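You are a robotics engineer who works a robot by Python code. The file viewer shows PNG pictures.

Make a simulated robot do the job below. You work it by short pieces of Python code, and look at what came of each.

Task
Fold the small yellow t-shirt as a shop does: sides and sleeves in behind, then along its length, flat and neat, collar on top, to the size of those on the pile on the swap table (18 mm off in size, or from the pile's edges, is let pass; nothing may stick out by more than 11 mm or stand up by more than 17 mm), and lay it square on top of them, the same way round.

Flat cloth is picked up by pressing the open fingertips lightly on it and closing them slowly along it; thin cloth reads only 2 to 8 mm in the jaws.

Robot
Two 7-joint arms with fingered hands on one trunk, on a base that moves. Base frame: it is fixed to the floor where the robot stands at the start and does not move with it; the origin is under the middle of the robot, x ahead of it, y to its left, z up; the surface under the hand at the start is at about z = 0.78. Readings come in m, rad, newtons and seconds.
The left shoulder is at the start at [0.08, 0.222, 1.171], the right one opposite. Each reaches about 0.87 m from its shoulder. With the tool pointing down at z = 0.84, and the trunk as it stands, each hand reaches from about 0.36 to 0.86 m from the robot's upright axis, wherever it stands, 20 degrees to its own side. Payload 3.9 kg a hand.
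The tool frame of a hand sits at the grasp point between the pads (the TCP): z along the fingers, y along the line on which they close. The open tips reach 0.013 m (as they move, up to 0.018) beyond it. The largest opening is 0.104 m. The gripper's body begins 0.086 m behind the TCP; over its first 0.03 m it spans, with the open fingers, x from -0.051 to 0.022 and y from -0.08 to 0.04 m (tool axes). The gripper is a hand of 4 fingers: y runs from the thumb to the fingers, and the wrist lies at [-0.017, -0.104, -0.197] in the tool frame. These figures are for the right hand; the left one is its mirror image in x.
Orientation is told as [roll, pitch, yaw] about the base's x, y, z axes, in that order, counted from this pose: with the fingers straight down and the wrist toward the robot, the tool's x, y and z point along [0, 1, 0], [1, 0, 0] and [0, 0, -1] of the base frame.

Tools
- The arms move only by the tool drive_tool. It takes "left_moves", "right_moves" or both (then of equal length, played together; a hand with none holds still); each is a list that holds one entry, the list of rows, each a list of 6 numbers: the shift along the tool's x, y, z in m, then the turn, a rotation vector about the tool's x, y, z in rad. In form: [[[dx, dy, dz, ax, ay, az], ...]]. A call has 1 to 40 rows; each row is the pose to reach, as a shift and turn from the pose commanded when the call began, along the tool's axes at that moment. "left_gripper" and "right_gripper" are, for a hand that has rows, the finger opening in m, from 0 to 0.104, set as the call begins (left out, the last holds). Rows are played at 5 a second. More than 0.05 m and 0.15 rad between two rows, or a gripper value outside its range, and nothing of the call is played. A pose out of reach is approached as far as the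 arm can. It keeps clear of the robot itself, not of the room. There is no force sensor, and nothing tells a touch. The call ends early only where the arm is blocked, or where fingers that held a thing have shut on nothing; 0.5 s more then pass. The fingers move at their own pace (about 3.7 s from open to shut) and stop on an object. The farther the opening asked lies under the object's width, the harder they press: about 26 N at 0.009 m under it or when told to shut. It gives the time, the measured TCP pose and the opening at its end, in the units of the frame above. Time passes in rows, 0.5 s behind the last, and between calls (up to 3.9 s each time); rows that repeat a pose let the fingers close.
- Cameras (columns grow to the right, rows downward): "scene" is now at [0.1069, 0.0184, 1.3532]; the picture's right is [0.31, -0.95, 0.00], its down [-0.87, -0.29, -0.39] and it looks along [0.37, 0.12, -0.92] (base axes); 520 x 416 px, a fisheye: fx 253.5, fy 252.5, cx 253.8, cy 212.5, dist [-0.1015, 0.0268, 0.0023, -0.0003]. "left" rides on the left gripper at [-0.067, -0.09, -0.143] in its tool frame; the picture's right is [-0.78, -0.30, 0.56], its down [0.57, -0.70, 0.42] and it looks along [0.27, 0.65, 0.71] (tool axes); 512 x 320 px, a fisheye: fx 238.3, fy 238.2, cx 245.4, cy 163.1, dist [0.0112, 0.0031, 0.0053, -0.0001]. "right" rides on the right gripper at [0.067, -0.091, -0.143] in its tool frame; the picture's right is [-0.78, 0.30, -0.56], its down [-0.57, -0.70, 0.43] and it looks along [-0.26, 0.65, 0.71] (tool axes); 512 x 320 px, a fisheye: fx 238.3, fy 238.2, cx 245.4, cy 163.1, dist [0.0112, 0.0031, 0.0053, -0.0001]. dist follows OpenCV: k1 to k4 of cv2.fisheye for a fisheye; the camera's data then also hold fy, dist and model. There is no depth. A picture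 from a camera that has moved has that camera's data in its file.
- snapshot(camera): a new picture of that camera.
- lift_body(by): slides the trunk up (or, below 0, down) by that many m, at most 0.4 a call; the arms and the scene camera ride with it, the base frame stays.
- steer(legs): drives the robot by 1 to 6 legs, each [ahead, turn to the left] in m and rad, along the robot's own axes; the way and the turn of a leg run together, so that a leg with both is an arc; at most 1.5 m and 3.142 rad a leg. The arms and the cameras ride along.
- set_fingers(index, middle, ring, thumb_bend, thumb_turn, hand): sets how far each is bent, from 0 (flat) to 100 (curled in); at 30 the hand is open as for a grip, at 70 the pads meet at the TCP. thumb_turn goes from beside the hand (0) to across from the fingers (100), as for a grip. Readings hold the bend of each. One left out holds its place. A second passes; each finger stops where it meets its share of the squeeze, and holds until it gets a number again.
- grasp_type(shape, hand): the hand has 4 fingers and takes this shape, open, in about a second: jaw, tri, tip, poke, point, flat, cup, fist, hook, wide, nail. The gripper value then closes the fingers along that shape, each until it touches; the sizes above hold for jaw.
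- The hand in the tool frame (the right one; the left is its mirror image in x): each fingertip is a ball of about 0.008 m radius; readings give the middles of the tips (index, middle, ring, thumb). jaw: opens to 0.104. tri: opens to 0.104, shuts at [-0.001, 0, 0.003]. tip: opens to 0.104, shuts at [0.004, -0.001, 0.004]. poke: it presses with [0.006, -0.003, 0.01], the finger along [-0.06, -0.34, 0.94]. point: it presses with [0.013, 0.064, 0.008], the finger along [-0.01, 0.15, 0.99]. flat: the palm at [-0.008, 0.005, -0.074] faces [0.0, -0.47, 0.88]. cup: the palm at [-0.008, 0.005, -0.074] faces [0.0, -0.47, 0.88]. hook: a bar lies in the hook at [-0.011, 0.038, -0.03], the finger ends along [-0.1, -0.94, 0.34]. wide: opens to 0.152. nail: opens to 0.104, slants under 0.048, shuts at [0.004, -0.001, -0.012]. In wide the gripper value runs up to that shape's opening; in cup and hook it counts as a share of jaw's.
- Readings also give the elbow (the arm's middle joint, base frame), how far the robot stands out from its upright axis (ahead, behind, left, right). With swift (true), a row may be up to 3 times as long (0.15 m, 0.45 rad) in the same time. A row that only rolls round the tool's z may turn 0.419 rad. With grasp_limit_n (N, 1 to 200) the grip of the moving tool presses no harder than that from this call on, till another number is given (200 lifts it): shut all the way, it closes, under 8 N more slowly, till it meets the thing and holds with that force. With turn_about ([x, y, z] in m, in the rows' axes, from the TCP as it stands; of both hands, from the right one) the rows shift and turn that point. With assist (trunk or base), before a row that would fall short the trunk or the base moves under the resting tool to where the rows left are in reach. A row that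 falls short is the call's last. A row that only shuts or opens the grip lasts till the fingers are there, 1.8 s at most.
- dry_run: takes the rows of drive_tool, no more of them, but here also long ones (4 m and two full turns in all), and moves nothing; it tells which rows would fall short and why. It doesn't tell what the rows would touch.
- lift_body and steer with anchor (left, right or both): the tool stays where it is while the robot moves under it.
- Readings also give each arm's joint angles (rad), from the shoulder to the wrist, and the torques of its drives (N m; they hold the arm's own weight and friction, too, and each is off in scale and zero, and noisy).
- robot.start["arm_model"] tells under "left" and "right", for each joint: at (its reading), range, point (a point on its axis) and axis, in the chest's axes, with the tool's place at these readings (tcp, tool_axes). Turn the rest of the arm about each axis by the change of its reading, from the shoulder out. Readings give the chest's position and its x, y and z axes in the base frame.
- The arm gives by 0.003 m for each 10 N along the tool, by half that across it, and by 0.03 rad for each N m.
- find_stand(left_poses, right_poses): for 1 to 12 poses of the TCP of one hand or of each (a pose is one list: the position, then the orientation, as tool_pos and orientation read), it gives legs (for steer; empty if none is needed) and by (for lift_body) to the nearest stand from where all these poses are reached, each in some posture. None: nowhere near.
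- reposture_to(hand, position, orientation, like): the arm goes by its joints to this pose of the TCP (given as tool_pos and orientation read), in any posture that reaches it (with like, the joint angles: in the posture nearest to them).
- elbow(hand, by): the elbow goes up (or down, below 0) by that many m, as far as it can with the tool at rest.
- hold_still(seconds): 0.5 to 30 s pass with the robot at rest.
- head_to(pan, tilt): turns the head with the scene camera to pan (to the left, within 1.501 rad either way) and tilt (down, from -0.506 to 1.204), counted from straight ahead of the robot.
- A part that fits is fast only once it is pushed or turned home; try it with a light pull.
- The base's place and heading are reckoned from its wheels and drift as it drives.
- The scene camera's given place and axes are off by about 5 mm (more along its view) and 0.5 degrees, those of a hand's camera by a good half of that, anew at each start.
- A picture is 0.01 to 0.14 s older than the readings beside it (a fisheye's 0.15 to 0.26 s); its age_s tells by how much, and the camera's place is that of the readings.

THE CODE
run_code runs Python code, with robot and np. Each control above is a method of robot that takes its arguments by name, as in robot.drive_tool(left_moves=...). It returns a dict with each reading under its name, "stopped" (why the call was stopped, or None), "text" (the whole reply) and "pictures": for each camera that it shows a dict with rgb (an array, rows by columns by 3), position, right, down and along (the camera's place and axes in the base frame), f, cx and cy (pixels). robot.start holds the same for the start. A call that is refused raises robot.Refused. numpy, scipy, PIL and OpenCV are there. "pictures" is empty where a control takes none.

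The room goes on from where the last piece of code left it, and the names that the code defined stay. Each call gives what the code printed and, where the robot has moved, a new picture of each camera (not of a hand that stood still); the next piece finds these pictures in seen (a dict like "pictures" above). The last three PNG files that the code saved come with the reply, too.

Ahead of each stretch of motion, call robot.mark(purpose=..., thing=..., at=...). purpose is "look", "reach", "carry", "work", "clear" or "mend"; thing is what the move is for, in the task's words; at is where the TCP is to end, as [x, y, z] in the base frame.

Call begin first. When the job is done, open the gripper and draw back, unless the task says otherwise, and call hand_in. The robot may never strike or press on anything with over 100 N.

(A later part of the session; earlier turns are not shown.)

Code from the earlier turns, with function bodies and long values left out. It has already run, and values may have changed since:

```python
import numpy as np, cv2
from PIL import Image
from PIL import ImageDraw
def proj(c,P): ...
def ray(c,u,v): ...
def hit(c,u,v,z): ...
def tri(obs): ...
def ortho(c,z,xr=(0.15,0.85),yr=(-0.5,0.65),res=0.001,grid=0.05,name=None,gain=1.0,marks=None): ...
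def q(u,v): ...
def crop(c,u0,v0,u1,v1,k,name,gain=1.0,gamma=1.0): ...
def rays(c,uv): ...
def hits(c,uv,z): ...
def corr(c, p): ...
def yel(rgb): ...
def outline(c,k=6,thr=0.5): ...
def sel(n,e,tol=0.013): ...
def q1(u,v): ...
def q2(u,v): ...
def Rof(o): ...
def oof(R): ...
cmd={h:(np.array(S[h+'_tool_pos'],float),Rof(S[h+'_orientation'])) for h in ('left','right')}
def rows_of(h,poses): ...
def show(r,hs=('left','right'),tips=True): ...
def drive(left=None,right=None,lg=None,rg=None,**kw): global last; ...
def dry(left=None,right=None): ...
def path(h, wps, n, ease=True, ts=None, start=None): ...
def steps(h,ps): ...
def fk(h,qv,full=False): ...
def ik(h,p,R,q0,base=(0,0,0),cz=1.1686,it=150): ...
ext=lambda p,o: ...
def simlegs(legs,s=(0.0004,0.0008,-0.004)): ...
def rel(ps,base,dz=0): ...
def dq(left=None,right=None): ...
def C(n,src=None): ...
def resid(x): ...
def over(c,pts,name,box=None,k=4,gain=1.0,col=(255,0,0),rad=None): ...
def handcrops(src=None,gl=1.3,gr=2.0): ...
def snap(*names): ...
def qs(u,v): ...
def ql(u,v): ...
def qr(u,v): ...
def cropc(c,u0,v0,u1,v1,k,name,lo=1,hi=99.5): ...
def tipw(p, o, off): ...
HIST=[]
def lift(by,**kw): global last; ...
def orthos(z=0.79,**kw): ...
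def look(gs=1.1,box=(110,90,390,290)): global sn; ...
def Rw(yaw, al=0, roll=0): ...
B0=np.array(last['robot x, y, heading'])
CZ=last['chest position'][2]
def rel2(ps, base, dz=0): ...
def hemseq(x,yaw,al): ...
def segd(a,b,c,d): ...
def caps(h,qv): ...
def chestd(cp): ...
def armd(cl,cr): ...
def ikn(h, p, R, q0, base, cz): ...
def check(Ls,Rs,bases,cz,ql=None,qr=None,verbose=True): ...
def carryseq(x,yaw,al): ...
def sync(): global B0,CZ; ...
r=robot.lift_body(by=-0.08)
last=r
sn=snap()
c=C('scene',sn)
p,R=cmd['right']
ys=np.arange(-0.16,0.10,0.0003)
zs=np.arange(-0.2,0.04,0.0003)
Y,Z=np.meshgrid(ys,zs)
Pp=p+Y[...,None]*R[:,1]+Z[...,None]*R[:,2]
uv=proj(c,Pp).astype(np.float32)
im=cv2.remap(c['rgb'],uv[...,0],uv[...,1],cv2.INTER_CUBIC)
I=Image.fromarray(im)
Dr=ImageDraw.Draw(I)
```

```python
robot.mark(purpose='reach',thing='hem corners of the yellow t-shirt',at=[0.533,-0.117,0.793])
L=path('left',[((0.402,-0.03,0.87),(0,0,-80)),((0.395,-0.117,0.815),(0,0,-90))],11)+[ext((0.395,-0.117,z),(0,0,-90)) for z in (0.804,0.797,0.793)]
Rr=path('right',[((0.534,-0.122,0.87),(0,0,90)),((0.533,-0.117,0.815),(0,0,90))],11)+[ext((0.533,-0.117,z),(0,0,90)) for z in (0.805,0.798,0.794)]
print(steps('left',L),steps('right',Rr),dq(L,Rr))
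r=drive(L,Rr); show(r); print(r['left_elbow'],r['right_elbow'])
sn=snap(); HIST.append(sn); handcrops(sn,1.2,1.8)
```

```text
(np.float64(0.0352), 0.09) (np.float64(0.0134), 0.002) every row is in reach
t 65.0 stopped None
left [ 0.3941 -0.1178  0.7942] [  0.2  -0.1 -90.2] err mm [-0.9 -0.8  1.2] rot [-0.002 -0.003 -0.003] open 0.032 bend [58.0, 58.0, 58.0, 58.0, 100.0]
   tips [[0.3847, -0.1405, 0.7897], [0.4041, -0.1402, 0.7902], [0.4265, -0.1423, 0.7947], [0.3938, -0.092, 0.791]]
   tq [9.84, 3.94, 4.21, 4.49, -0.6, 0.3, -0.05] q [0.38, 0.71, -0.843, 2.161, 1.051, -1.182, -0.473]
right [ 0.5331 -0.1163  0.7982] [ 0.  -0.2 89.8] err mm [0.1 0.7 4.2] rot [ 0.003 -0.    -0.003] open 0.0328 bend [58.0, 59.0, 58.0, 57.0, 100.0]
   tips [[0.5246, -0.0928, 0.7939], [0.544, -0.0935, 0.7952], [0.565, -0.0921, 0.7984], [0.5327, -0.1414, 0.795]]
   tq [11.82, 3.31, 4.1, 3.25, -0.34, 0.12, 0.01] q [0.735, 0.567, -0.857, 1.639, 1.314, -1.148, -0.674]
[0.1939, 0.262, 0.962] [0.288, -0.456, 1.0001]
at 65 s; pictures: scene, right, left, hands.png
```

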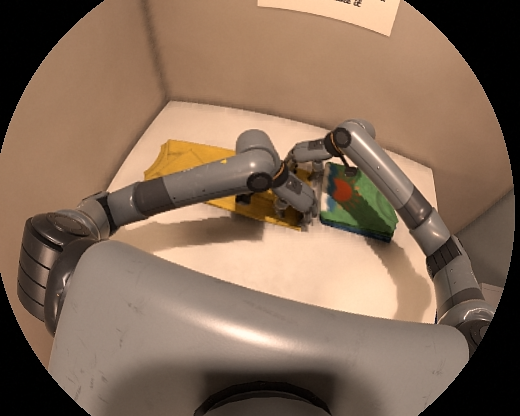

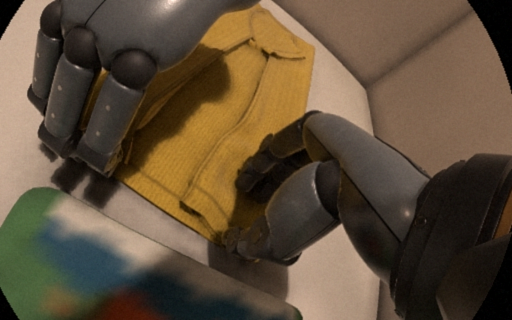

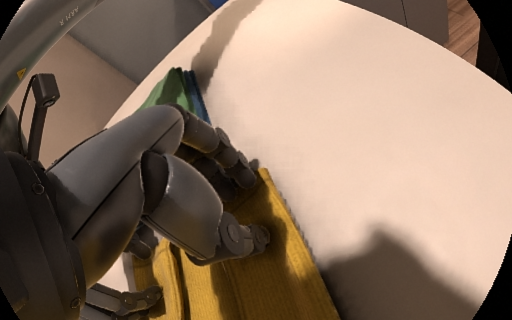

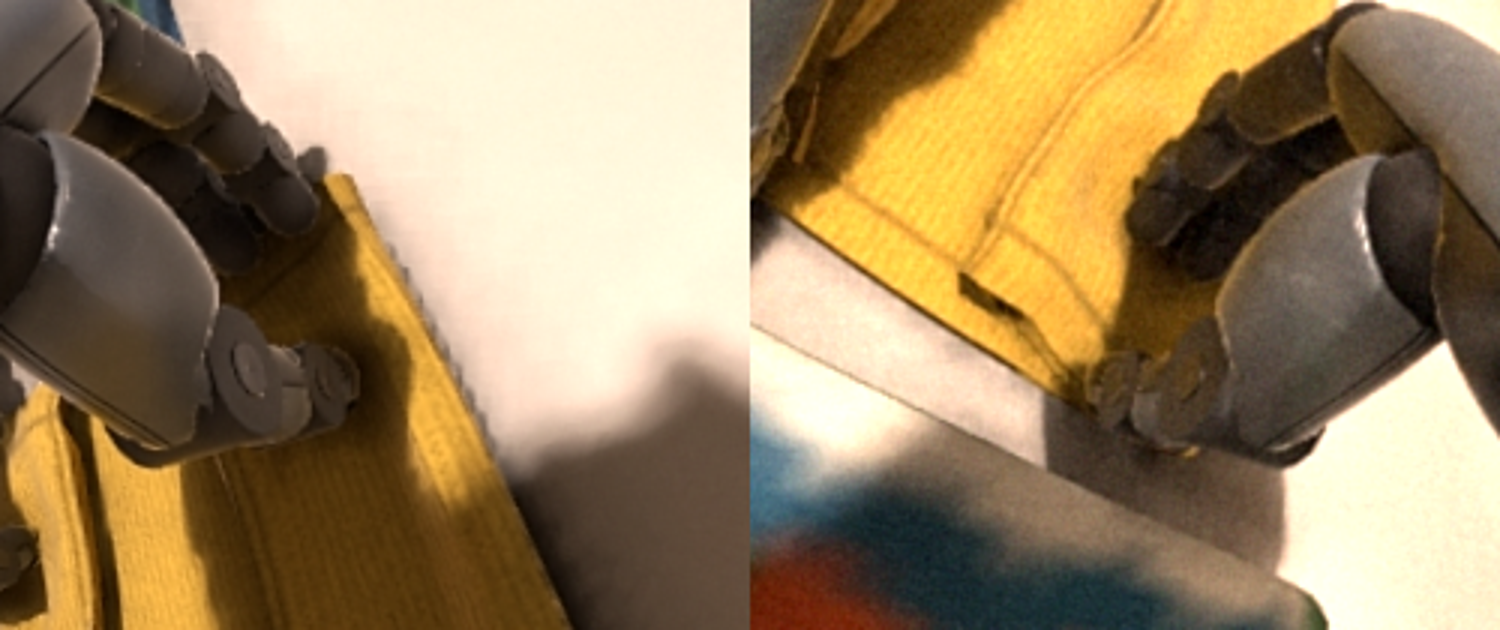

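```python
robot.mark(purpose='work',thing='pinch the hem corners of the yellow t-shirt',at=[0.533,-0.10,0.795])
fr=[0.25,0.5,0.75,1,1,1,1]
L=[ext((0.395,-0.117+0.016*f,0.7912),(0,0,-90)) for f in fr]
Rr=[ext((0.533,-0.117+0.016*f,0.795),(0,0,90)) for f in fr]
r=drive(L,Rr,lg=0.0,rg=0.0,grasp_limit_n=6); show(r)
robot.mark(purpose='work',thing='fold the yellow t-shirt along its length',at=[0.533,0.07,0.83])
L=path('left',[((0.395,-0.103,0.85),(0,0,-90))],5)
Rr=path('right',[((0.533,-0.103,0.853),(0,0,90))],5)
r=drive(L,Rr,lg=0.0,rg=0.0,grasp_limit_n=18); show(r)
def look(gs=1.1,box=(130,90,410,290)):
    global sn
    sn=snap(); HIST.append(sn)
    crop(sn['scene'],*box,5,'c1.png',gs)
    crop(sn['left'],0,0,512,320,3,'c2.png',1.15)
    crop(sn['right'],0,0,512,320,3,'c3.png',1.7)
look()
```

```text
t 67.1 stopped None
left [ 0.3936 -0.103   0.7949] [  0.2  -0.3 -90.1] err mm [-1.4 -2.   3.7] rot [-0.005 -0.003 -0.001] open 0.0 bend [67.0, 70.0, 72.0, 70.0, 100.0]
   tips [[0.3855, -0.1126, 0.7911], [0.405, -0.1087, 0.7901], [0.4229, -0.1045, 0.7945], [0.3931, -0.0917, 0.7907]]
   tq [8.24, 6.3, 2.71, 2.61, -1.05, -0.68, -0.06] q [0.358, 0.75, -0.815, 2.18, 1.082, -1.173, -0.501]
right [ 0.5331 -0.0997  0.7992] [-0.3 -0.2 89.9] err mm [0.1 1.3 4.2] rot [ 0.003 -0.005 -0.002] open 0.0 bend [70.0, 71.0, 71.0, 67.0, 100.0]
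   tips [[0.5263, -0.0974, 0.795], [0.5442, -0.0959, 0.7958], [0.5617, -0.0987, 0.7982], [0.5336, -0.1178, 0.7943]]
   tq [12.43, 3.56, 4.14, 2.98, -0.37, -0.09, 0.14] q [0.752, 0.532, -0.874, 1.623, 1.29, -1.141, -0.651]
t 68.7 stopped None
left [ 0.394  -0.1026  0.849 ] [  0.    0.1 -90.1] err mm [-1.   0.4 -1. ] rot [ 0.002 -0.    -0.002] open 0.0 bend [69.0, 69.0, 72.0, 70.0, 100.0]
   tips [[0.3872, -0.1104, 0.8451], [0.4049, -0.1092, 0.8441], [0.4233, -0.1042, 0.8485], [0.394, -0.0937, 0.8457]]
   tq [12.22, 3.48, 5.3, 4.6, -0.45, 0.62, -0.04] q [0.419, 0.778, -0.745, 2.276, 1.154, -1.269, -0.407]
right [ 0.533  -0.1032  0.8524] [ 0.1  0.  89.9] err mm [ 0.  -0.2 -0.6] rot [ 0.     0.002 -0.002] open 0.0 bend [70.0, 71.0, 72.0, 67.0, 100.0]
   tips [[0.5262, -0.1009, 0.8482], [0.5439, -0.0991, 0.8475], [0.5616, -0.1023, 0.8512], [0.5333, -0.1151, 0.8494]]
   tq [16.34, 2.25, 7.71, 4.47, -0.35, 0.55, 0.08] q [0.796, 0.576, -0.817, 1.716, 1.33, -1.227, -0.574]
at 69 s; pictures: scene, right, left, c1.png, c2.png, c3.png
```

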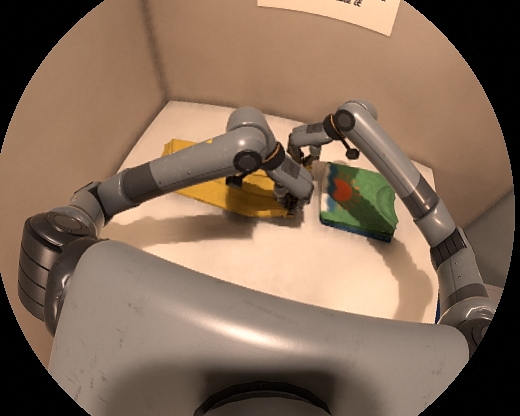

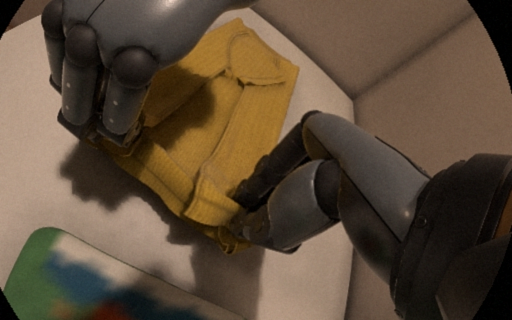

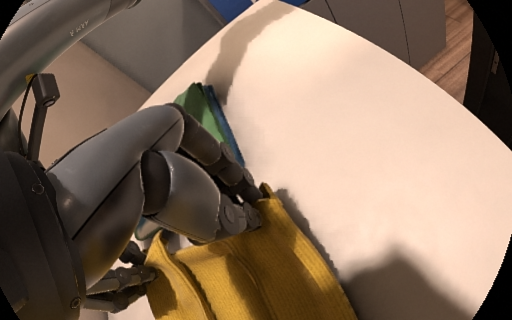

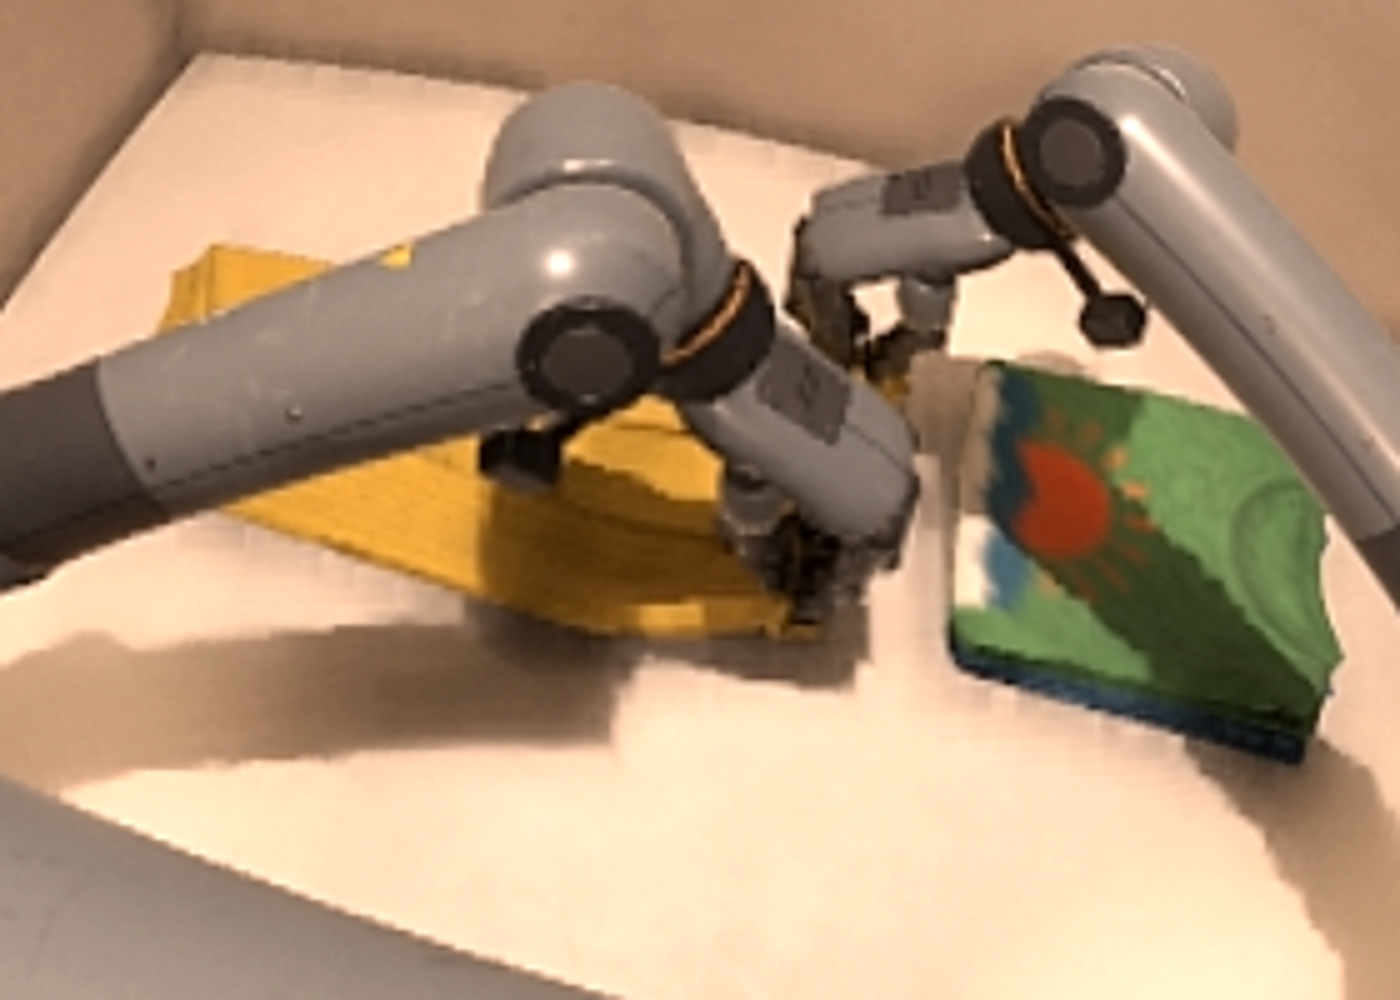

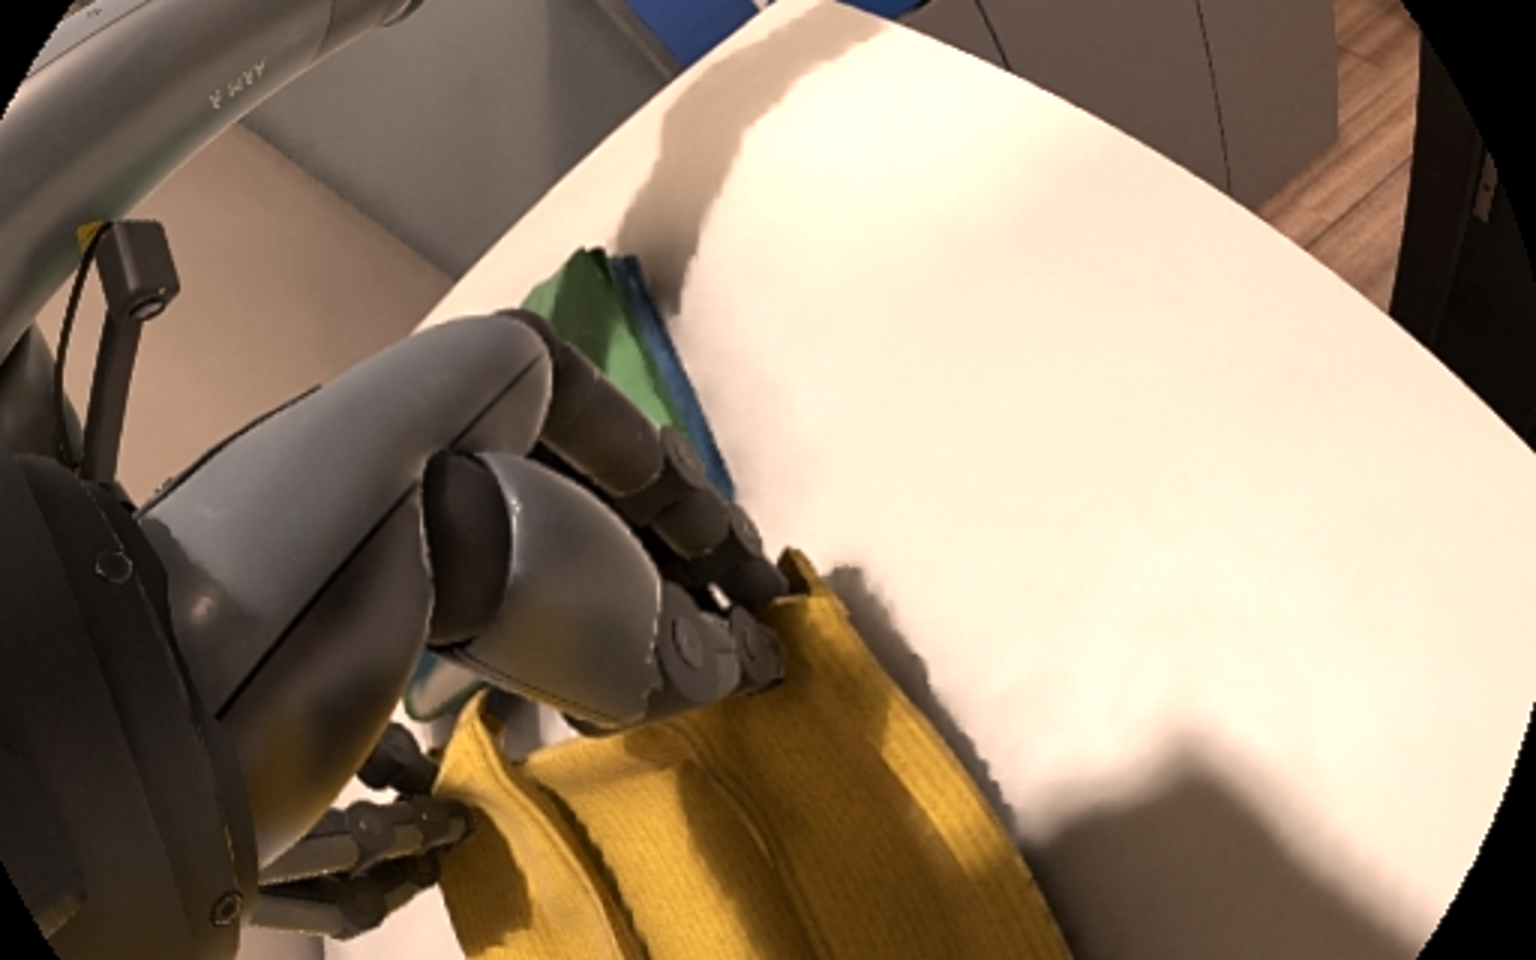

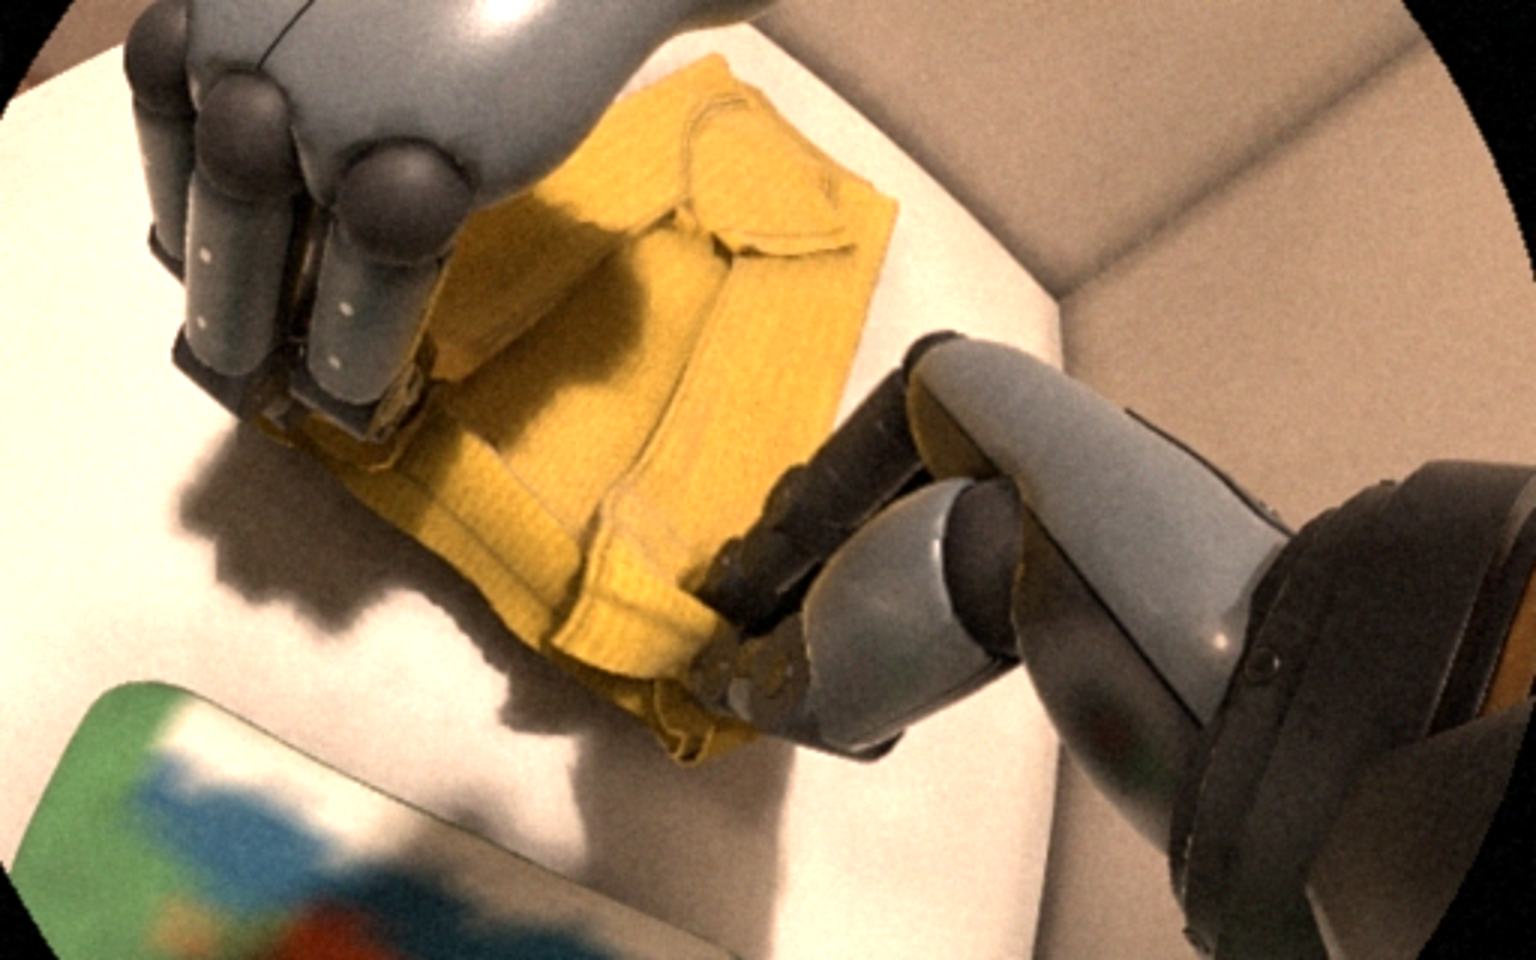

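```python
L=path('left',[((0.394,-0.145,0.925),(0,0,-90)),((0.394,-0.215,1.0),(0,0,-90))],13)
Rr=path('right',[((0.534,-0.145,0.928),(0,0,90)),((0.534,-0.215,1.003),(0,0,90))],13)
print(steps('left',L),steps('right',Rr),dq(L,Rr))
r=drive(L,Rr); show(r,tips=False)
look()
ortho(C('scene',sn),0.786,name='c1.png',xr=(0.30,0.66),yr=(-0.35,0.30),res=0.0005,grid=0.02);
```

```text
(np.float64(0.0195), 0.0) (np.float64(0.0195), 0.0) every row is in reach
t 72.0 stopped None
left [ 0.3937 -0.2153  0.9984] [  0.1   0.2 -90. ] err mm [-0.3 -0.3 -1.6] rot [ 0.004 -0.002 -0.   ] open 0.0 bend [69.0, 69.0, 72.0, 70.0, 100.0]
right [ 0.5341 -0.2152  1.002 ] [-0.1  0.2 90. ] err mm [ 0.1 -0.2 -1. ] rot [-0.004 -0.002  0.   ] open 0.0 bend [70.0, 71.0, 72.0, 67.0, 100.0]
at 72 s; pictures: scene, right, left, c2.png, c3.png, c1.png
```

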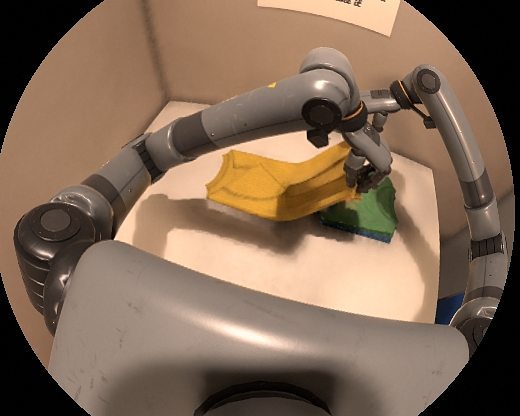

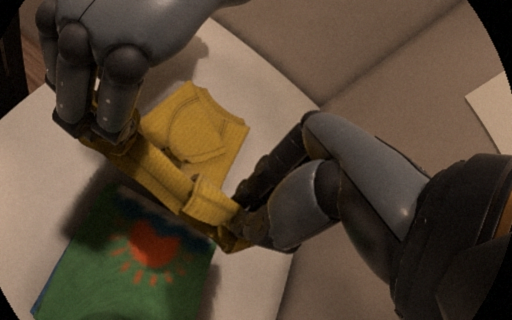

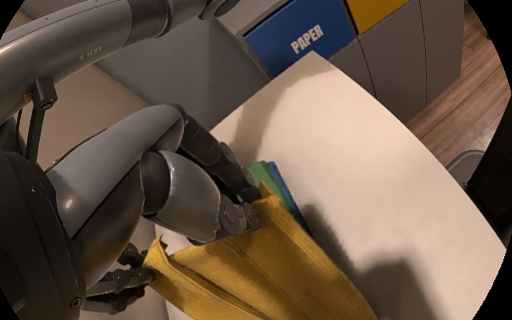

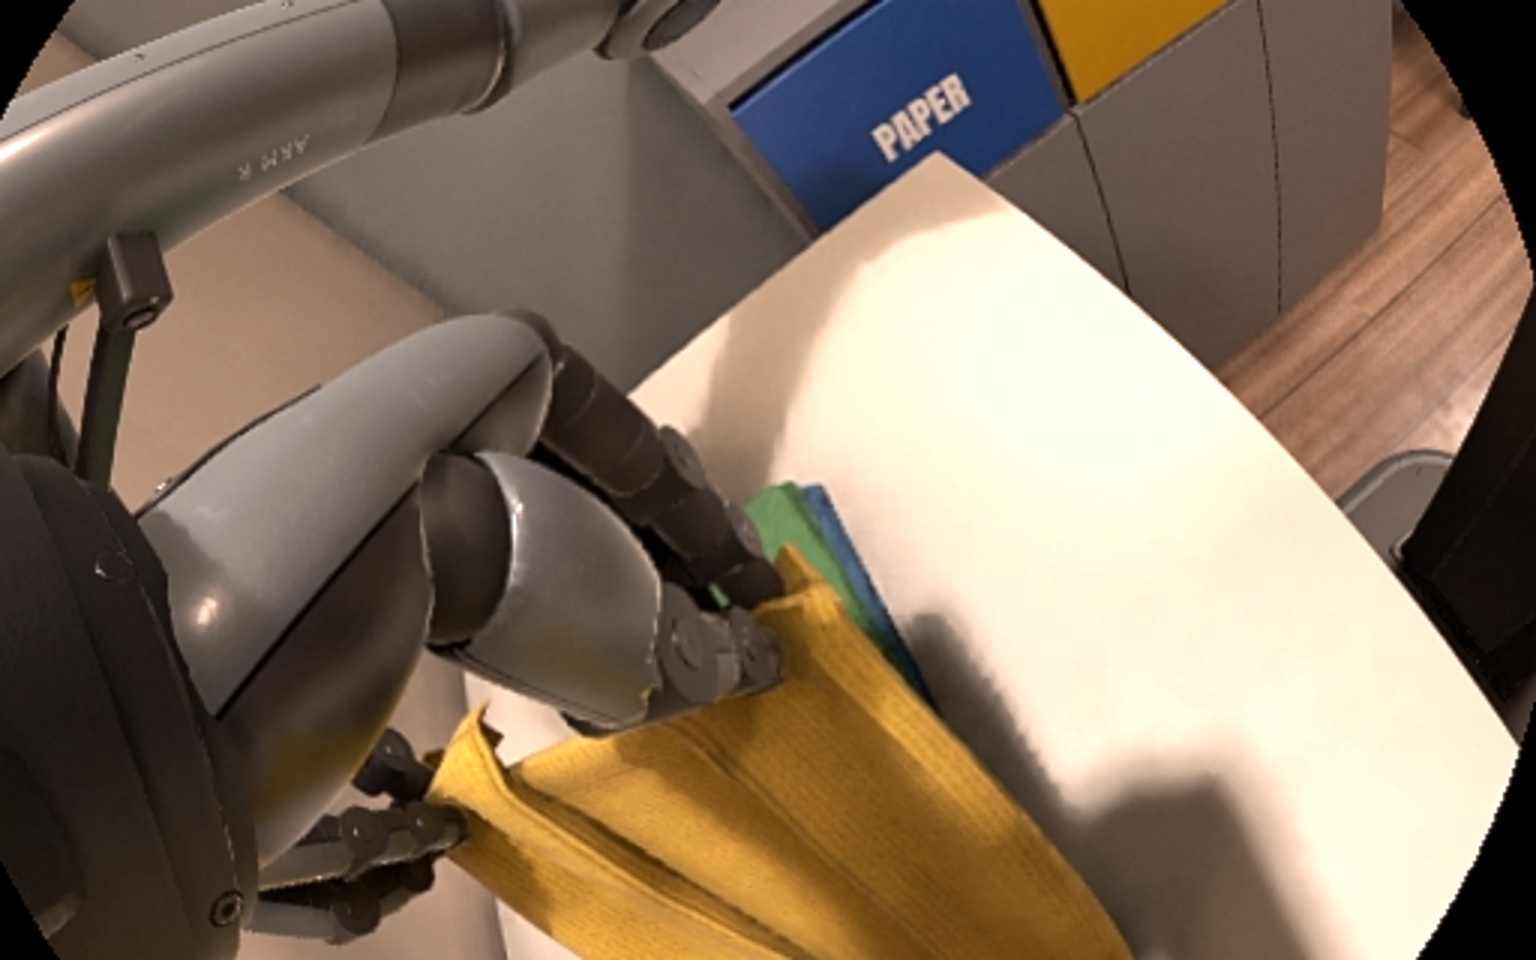

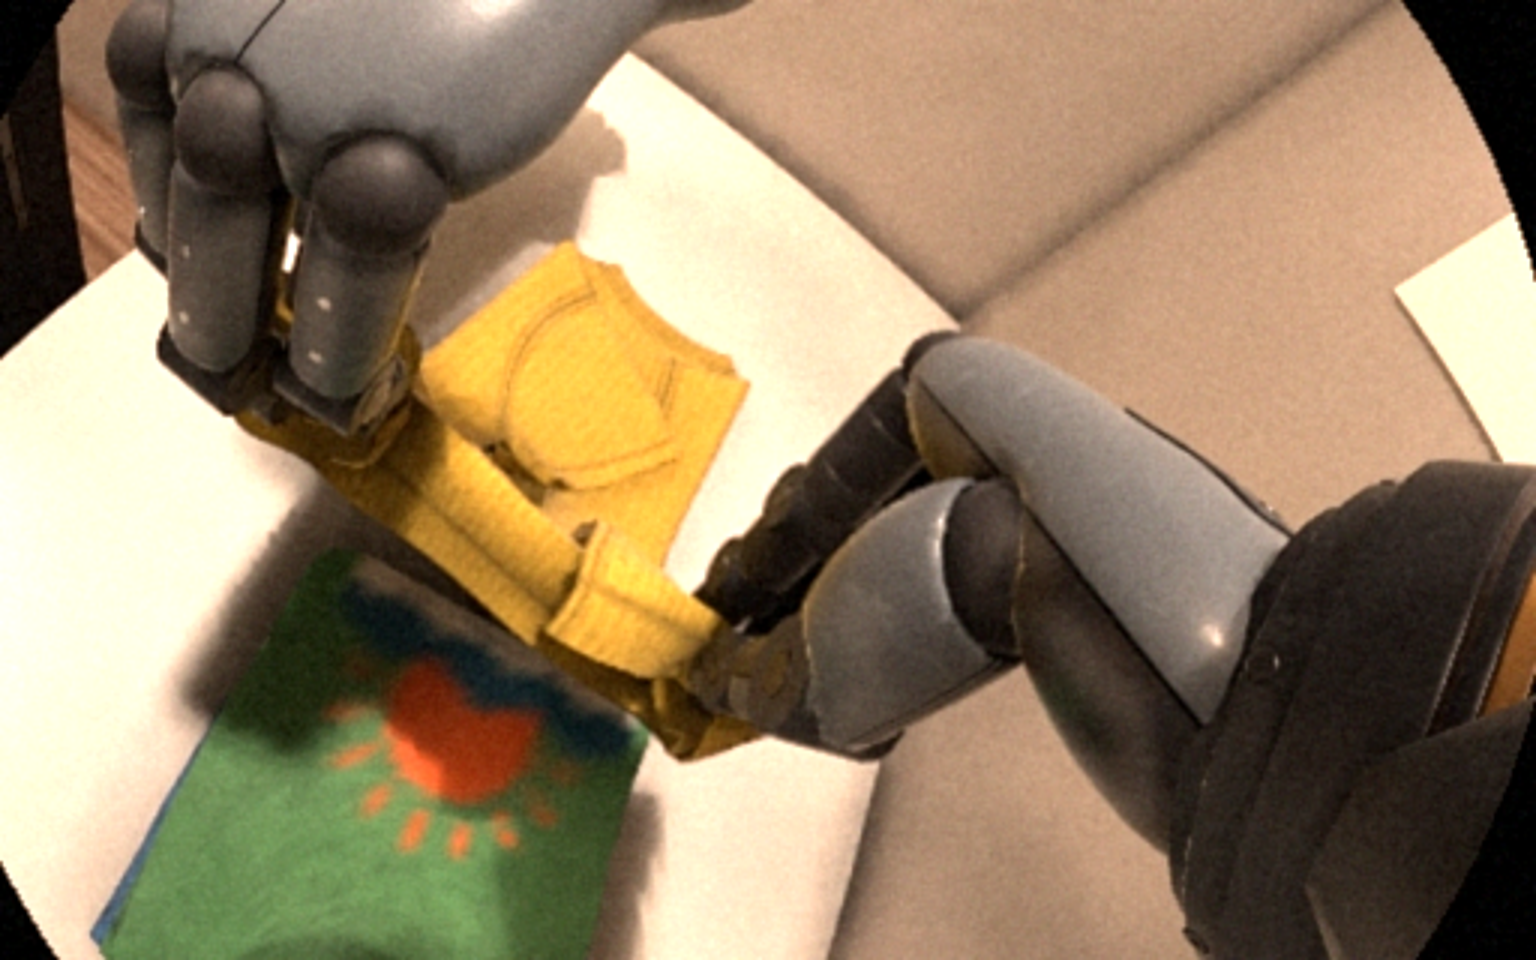

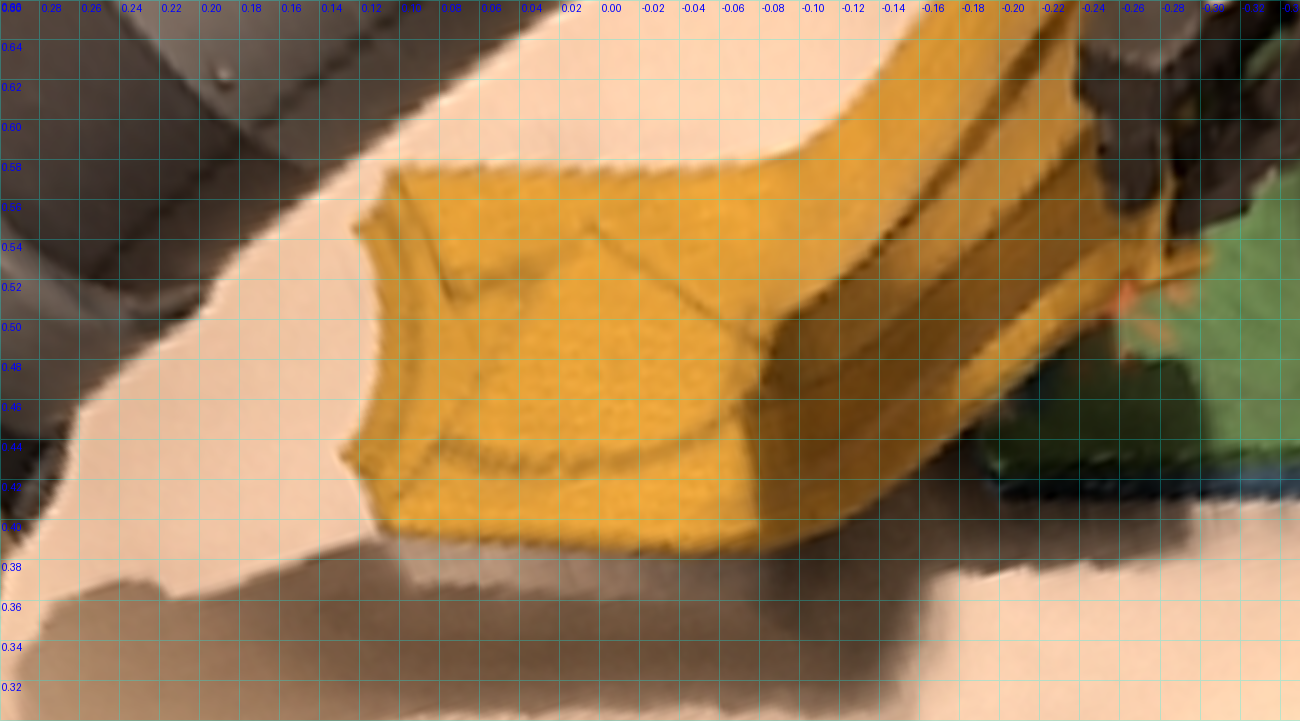

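```python
ortho(C('right',sn),0.786,name='o_r.png',xr=(0.34,0.62),yr=(-0.12,0.18),res=0.0004,grid=0.02,gain=1.5)
ts=[0.33,0.58,0.8,1.0]
L=path('left',[((0.398,-0.125,0.975),(0,-8,-90)),((0.401,-0.06,0.929),(0,-17,-90)),((0.403,-0.005,0.884),(0,-25,-90)),((0.404,0.036,0.850),(0,-31,-90))],20,ts=ts)
Rr=path('right',[((0.539,-0.127,0.978),(0,8,90)),((0.542,-0.063,0.932),(0,17,90)),((0.544,-0.009,0.887),(0,25,90)),((0.545,0.032,0.853),(0,31,90))],20,ts=ts)
print(steps('left',L),steps('right',Rr),dq(L+[ext((0.404,0.056,0.828),(0,-34,-90))],Rr+[ext((0.545,0.052,0.831),(0,34,90))]))
```

```text
(np.float64(0.0225), 0.045) (np.float64(0.0223), 0.045) right hand would fall short: row 21 (row 21: the arm would meet the robot's body; short by 0.006 m and 0.017 rad; no clear posture reaches the last pose from here; it does with the base 0.1 m ahead and 0.0 to the left and the trunk moved by -0.3; it does with the tool turned by [0.367, -0.314, 0.209] rad about the base axes; with assist the robot looks for a place from which the rows are in reach)
at 72 s; pictures: scene, o_r.png
```

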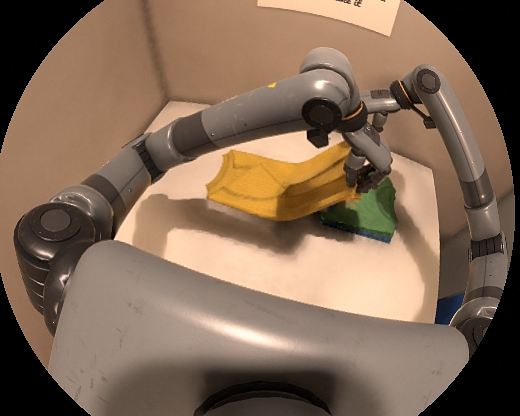

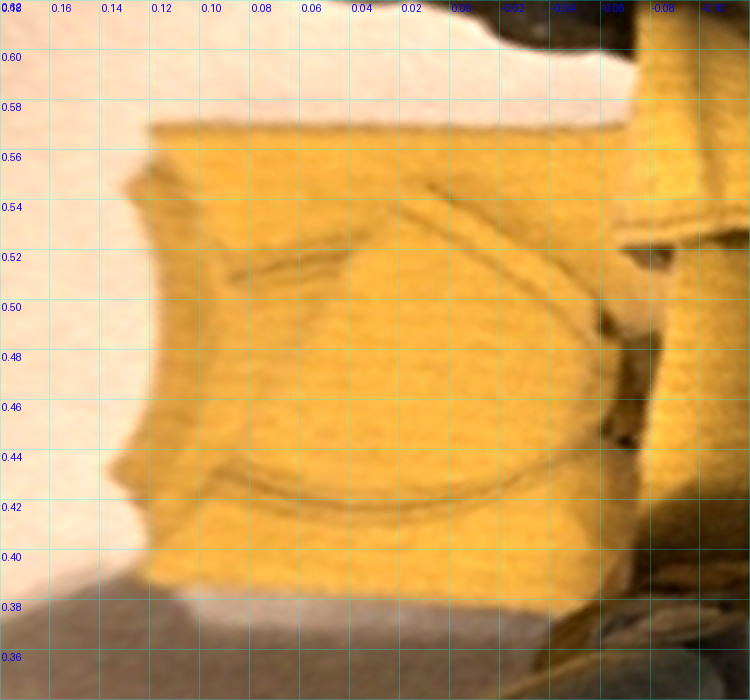

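```python
ts=[0.29,0.51,0.70,0.87,1.0]
L=path('left',[((0.399,-0.123,0.975),(0,-8,-90)),((0.402,-0.058,0.929),(0,-17,-90)),((0.404,-0.003,0.884),(0,-25,-90)),((0.406,0.038,0.850),(0,-31,-90)),((0.406,0.057,0.828),(0,-34,-90))],22,ts=ts)
Rr=path('right',[((0.539,-0.125,0.978),(0,8,90)),((0.542,-0.061,0.932),(0,17,90)),((0.544,-0.007,0.887),(0,24,90)),((0.546,0.034,0.853),(0,28,90)),((0.546,0.053,0.831),(0,29,90))],22,ts=ts)
t=dq(L,Rr); print(steps('left',L),steps('right',Rr),t)
if t.startswith('every'):
    r=drive(L,Rr); show(r); print(r['left_elbow'],r['right_elbow'])
    look()
```

```text
(np.float64(0.0235), 0.047) (np.float64(0.0232), 0.046) every row is in reach
t 77.0 stopped None
left [0.4059 0.057  0.8272] [  0.1 -33.8 -90. ] err mm [-0.1 -0.  -0.8] rot [ 0.003 -0.002  0.001] open 0.0 bend [69.0, 69.0, 72.0, 70.0, 100.0]
   tips [[0.3988, 0.0483, 0.8279], [0.4168, 0.0488, 0.8268], [0.4352, 0.0555, 0.8277], [0.4069, 0.0613, 0.8199]]
   tq [8.81, 8.57, 4.65, 5.2, 0.91, 0.21, 0.02] q [-0.084, 0.724, -0.017, 1.936, 1.93, -1.417, -1.325]
right [0.5467 0.0528 0.8303] [ 0.1 29.3 90.1] err mm [ 0.7 -0.2 -0.7] rot [-0.006  0.001  0.002] open 0.0 bend [70.0, 71.0, 72.0, 67.0, 100.0]
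   tips [[0.5399, 0.0527, 0.8255], [0.5577, 0.0524, 0.8259], [0.5753, 0.0532, 0.8288], [0.547, 0.041, 0.8335]]
   tq [17.04, 4.49, 4.63, 1.21, -0.89, 0.17, 0.12] q [1.442, -0.147, -1.314, 0.705, 1.449, -1.29, -0.468]
[0.0721, 0.29, 0.95] [0.335, -0.205, 1.1171]
at 77 s; pictures: scene, right, left, c1.png, c2.png, c3.png
```

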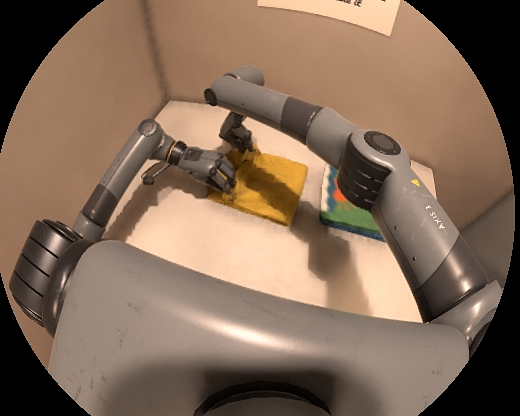

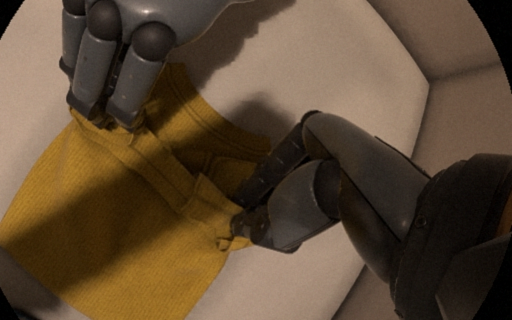

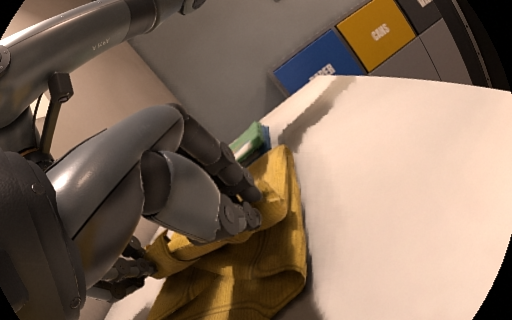

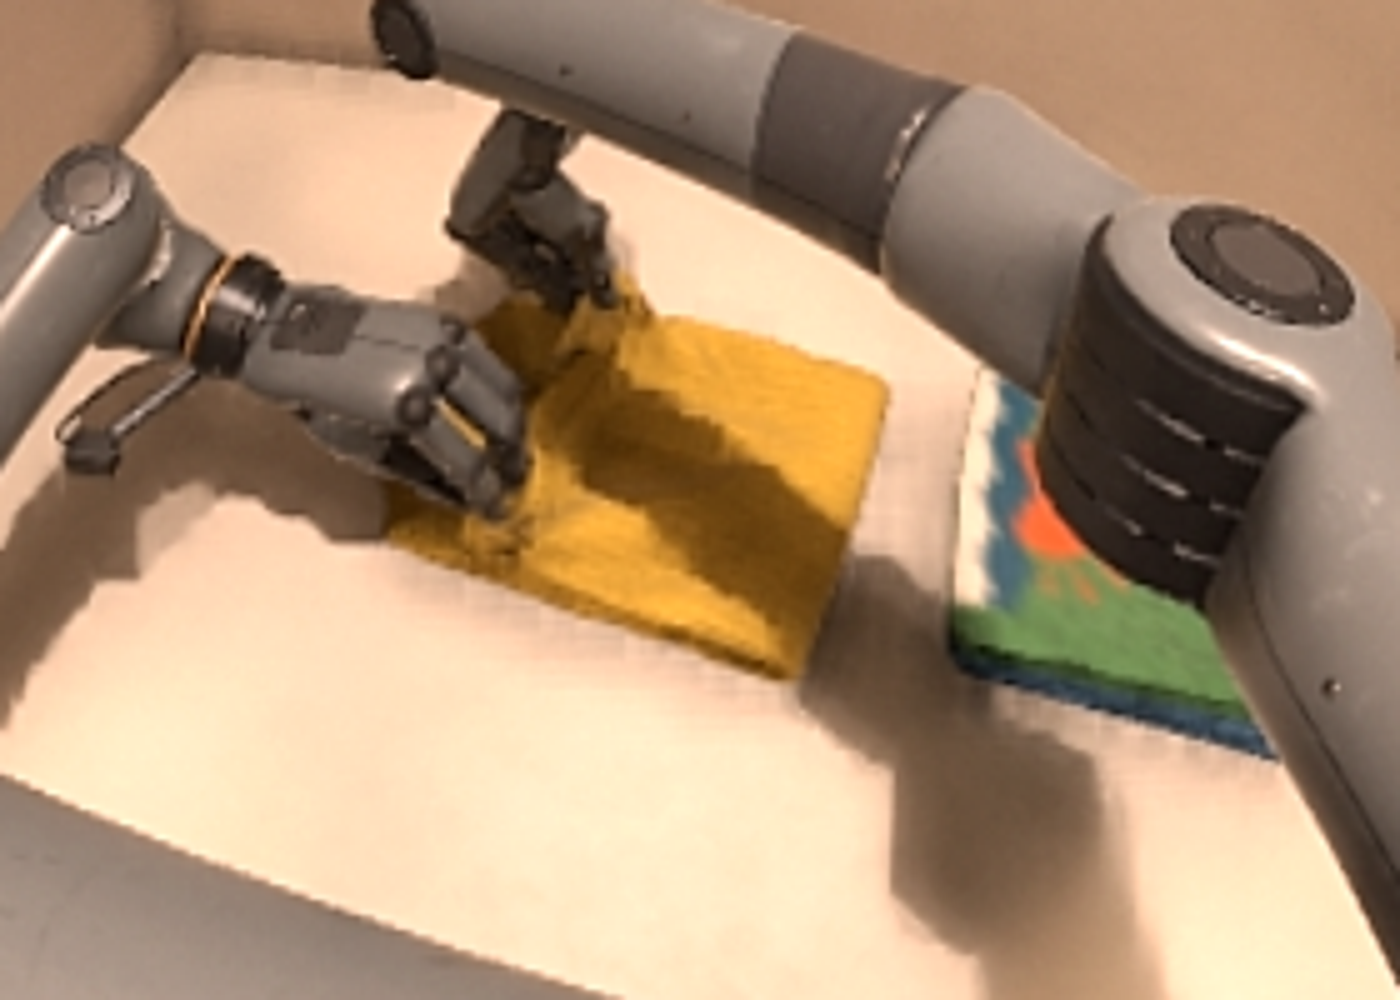

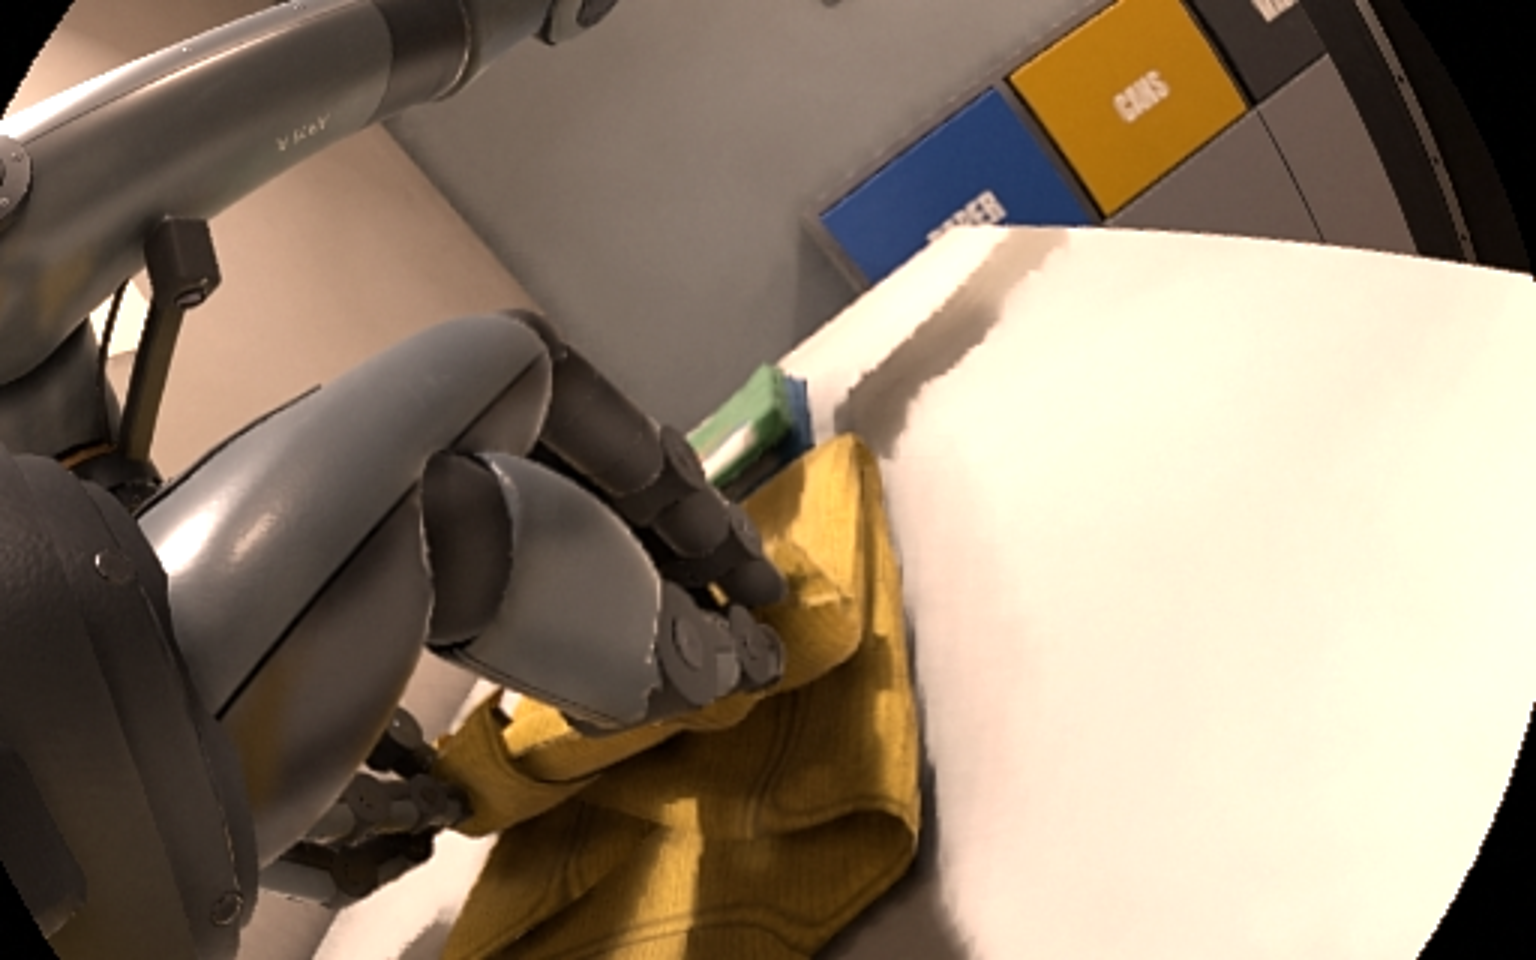

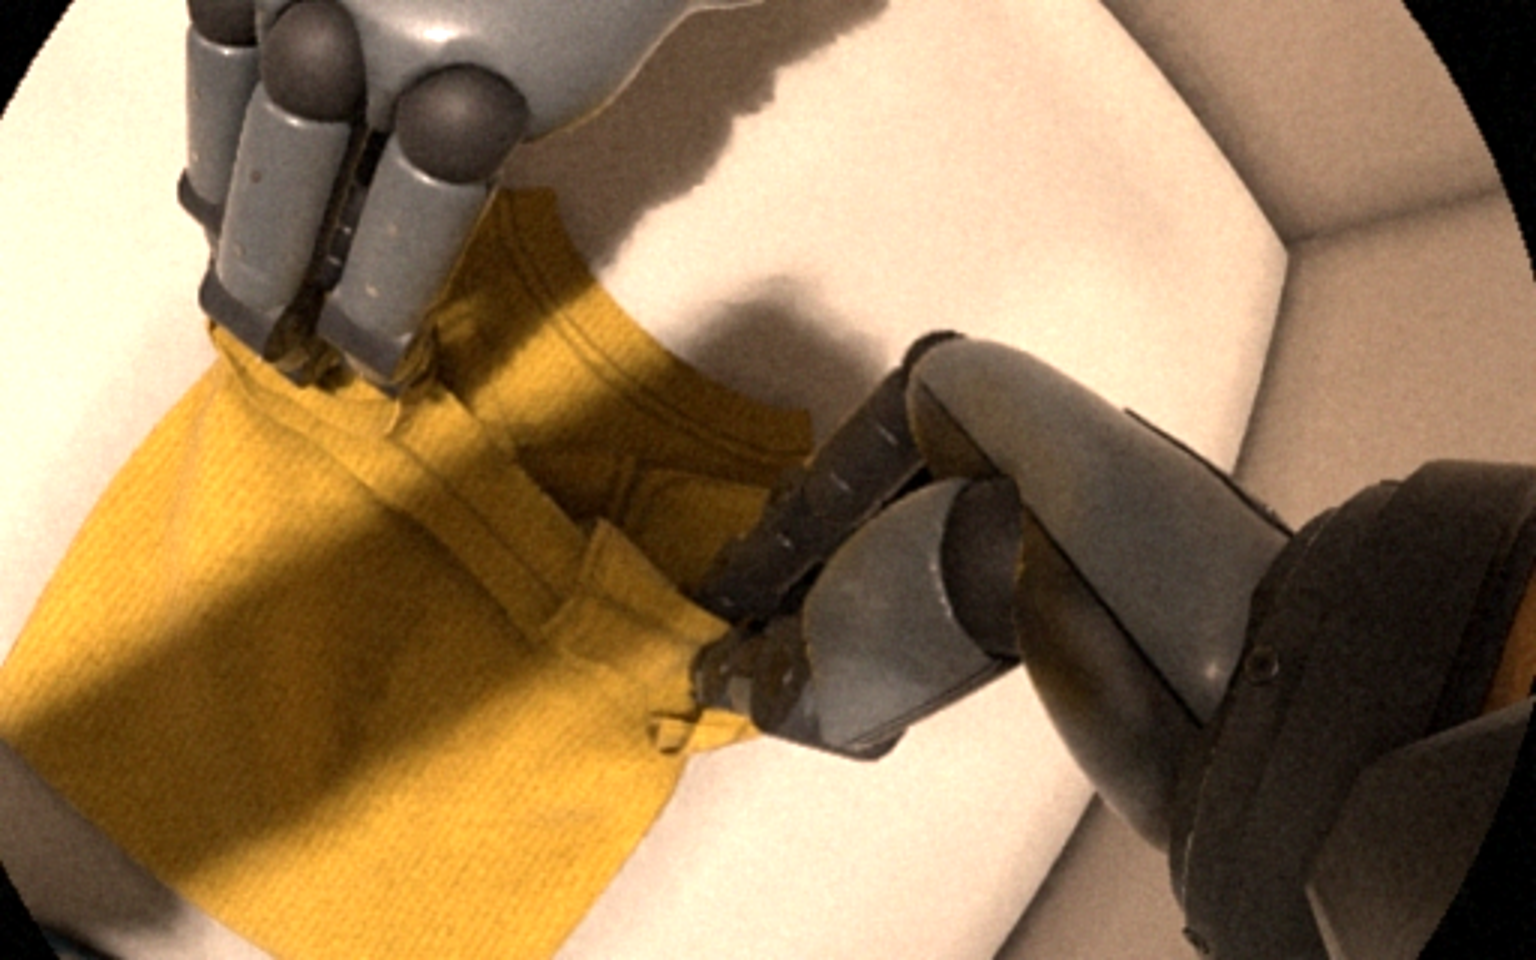

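```python
kw=dict(xr=(0.34,0.64),yr=(-0.20,0.18),res=0.00035,grid=0.02)
ortho(C('scene',sn),0.79,name='o_s.png',gain=1.15,**kw);ortho(C('right',sn),0.79,name='o_r.png',gain=2.0,**kw)
cropc(sn['left'],130,120,350,320,6,'o_l.png')
```

```text
at 77 s; pictures: o_s.png, o_r.png, o_l.png
```

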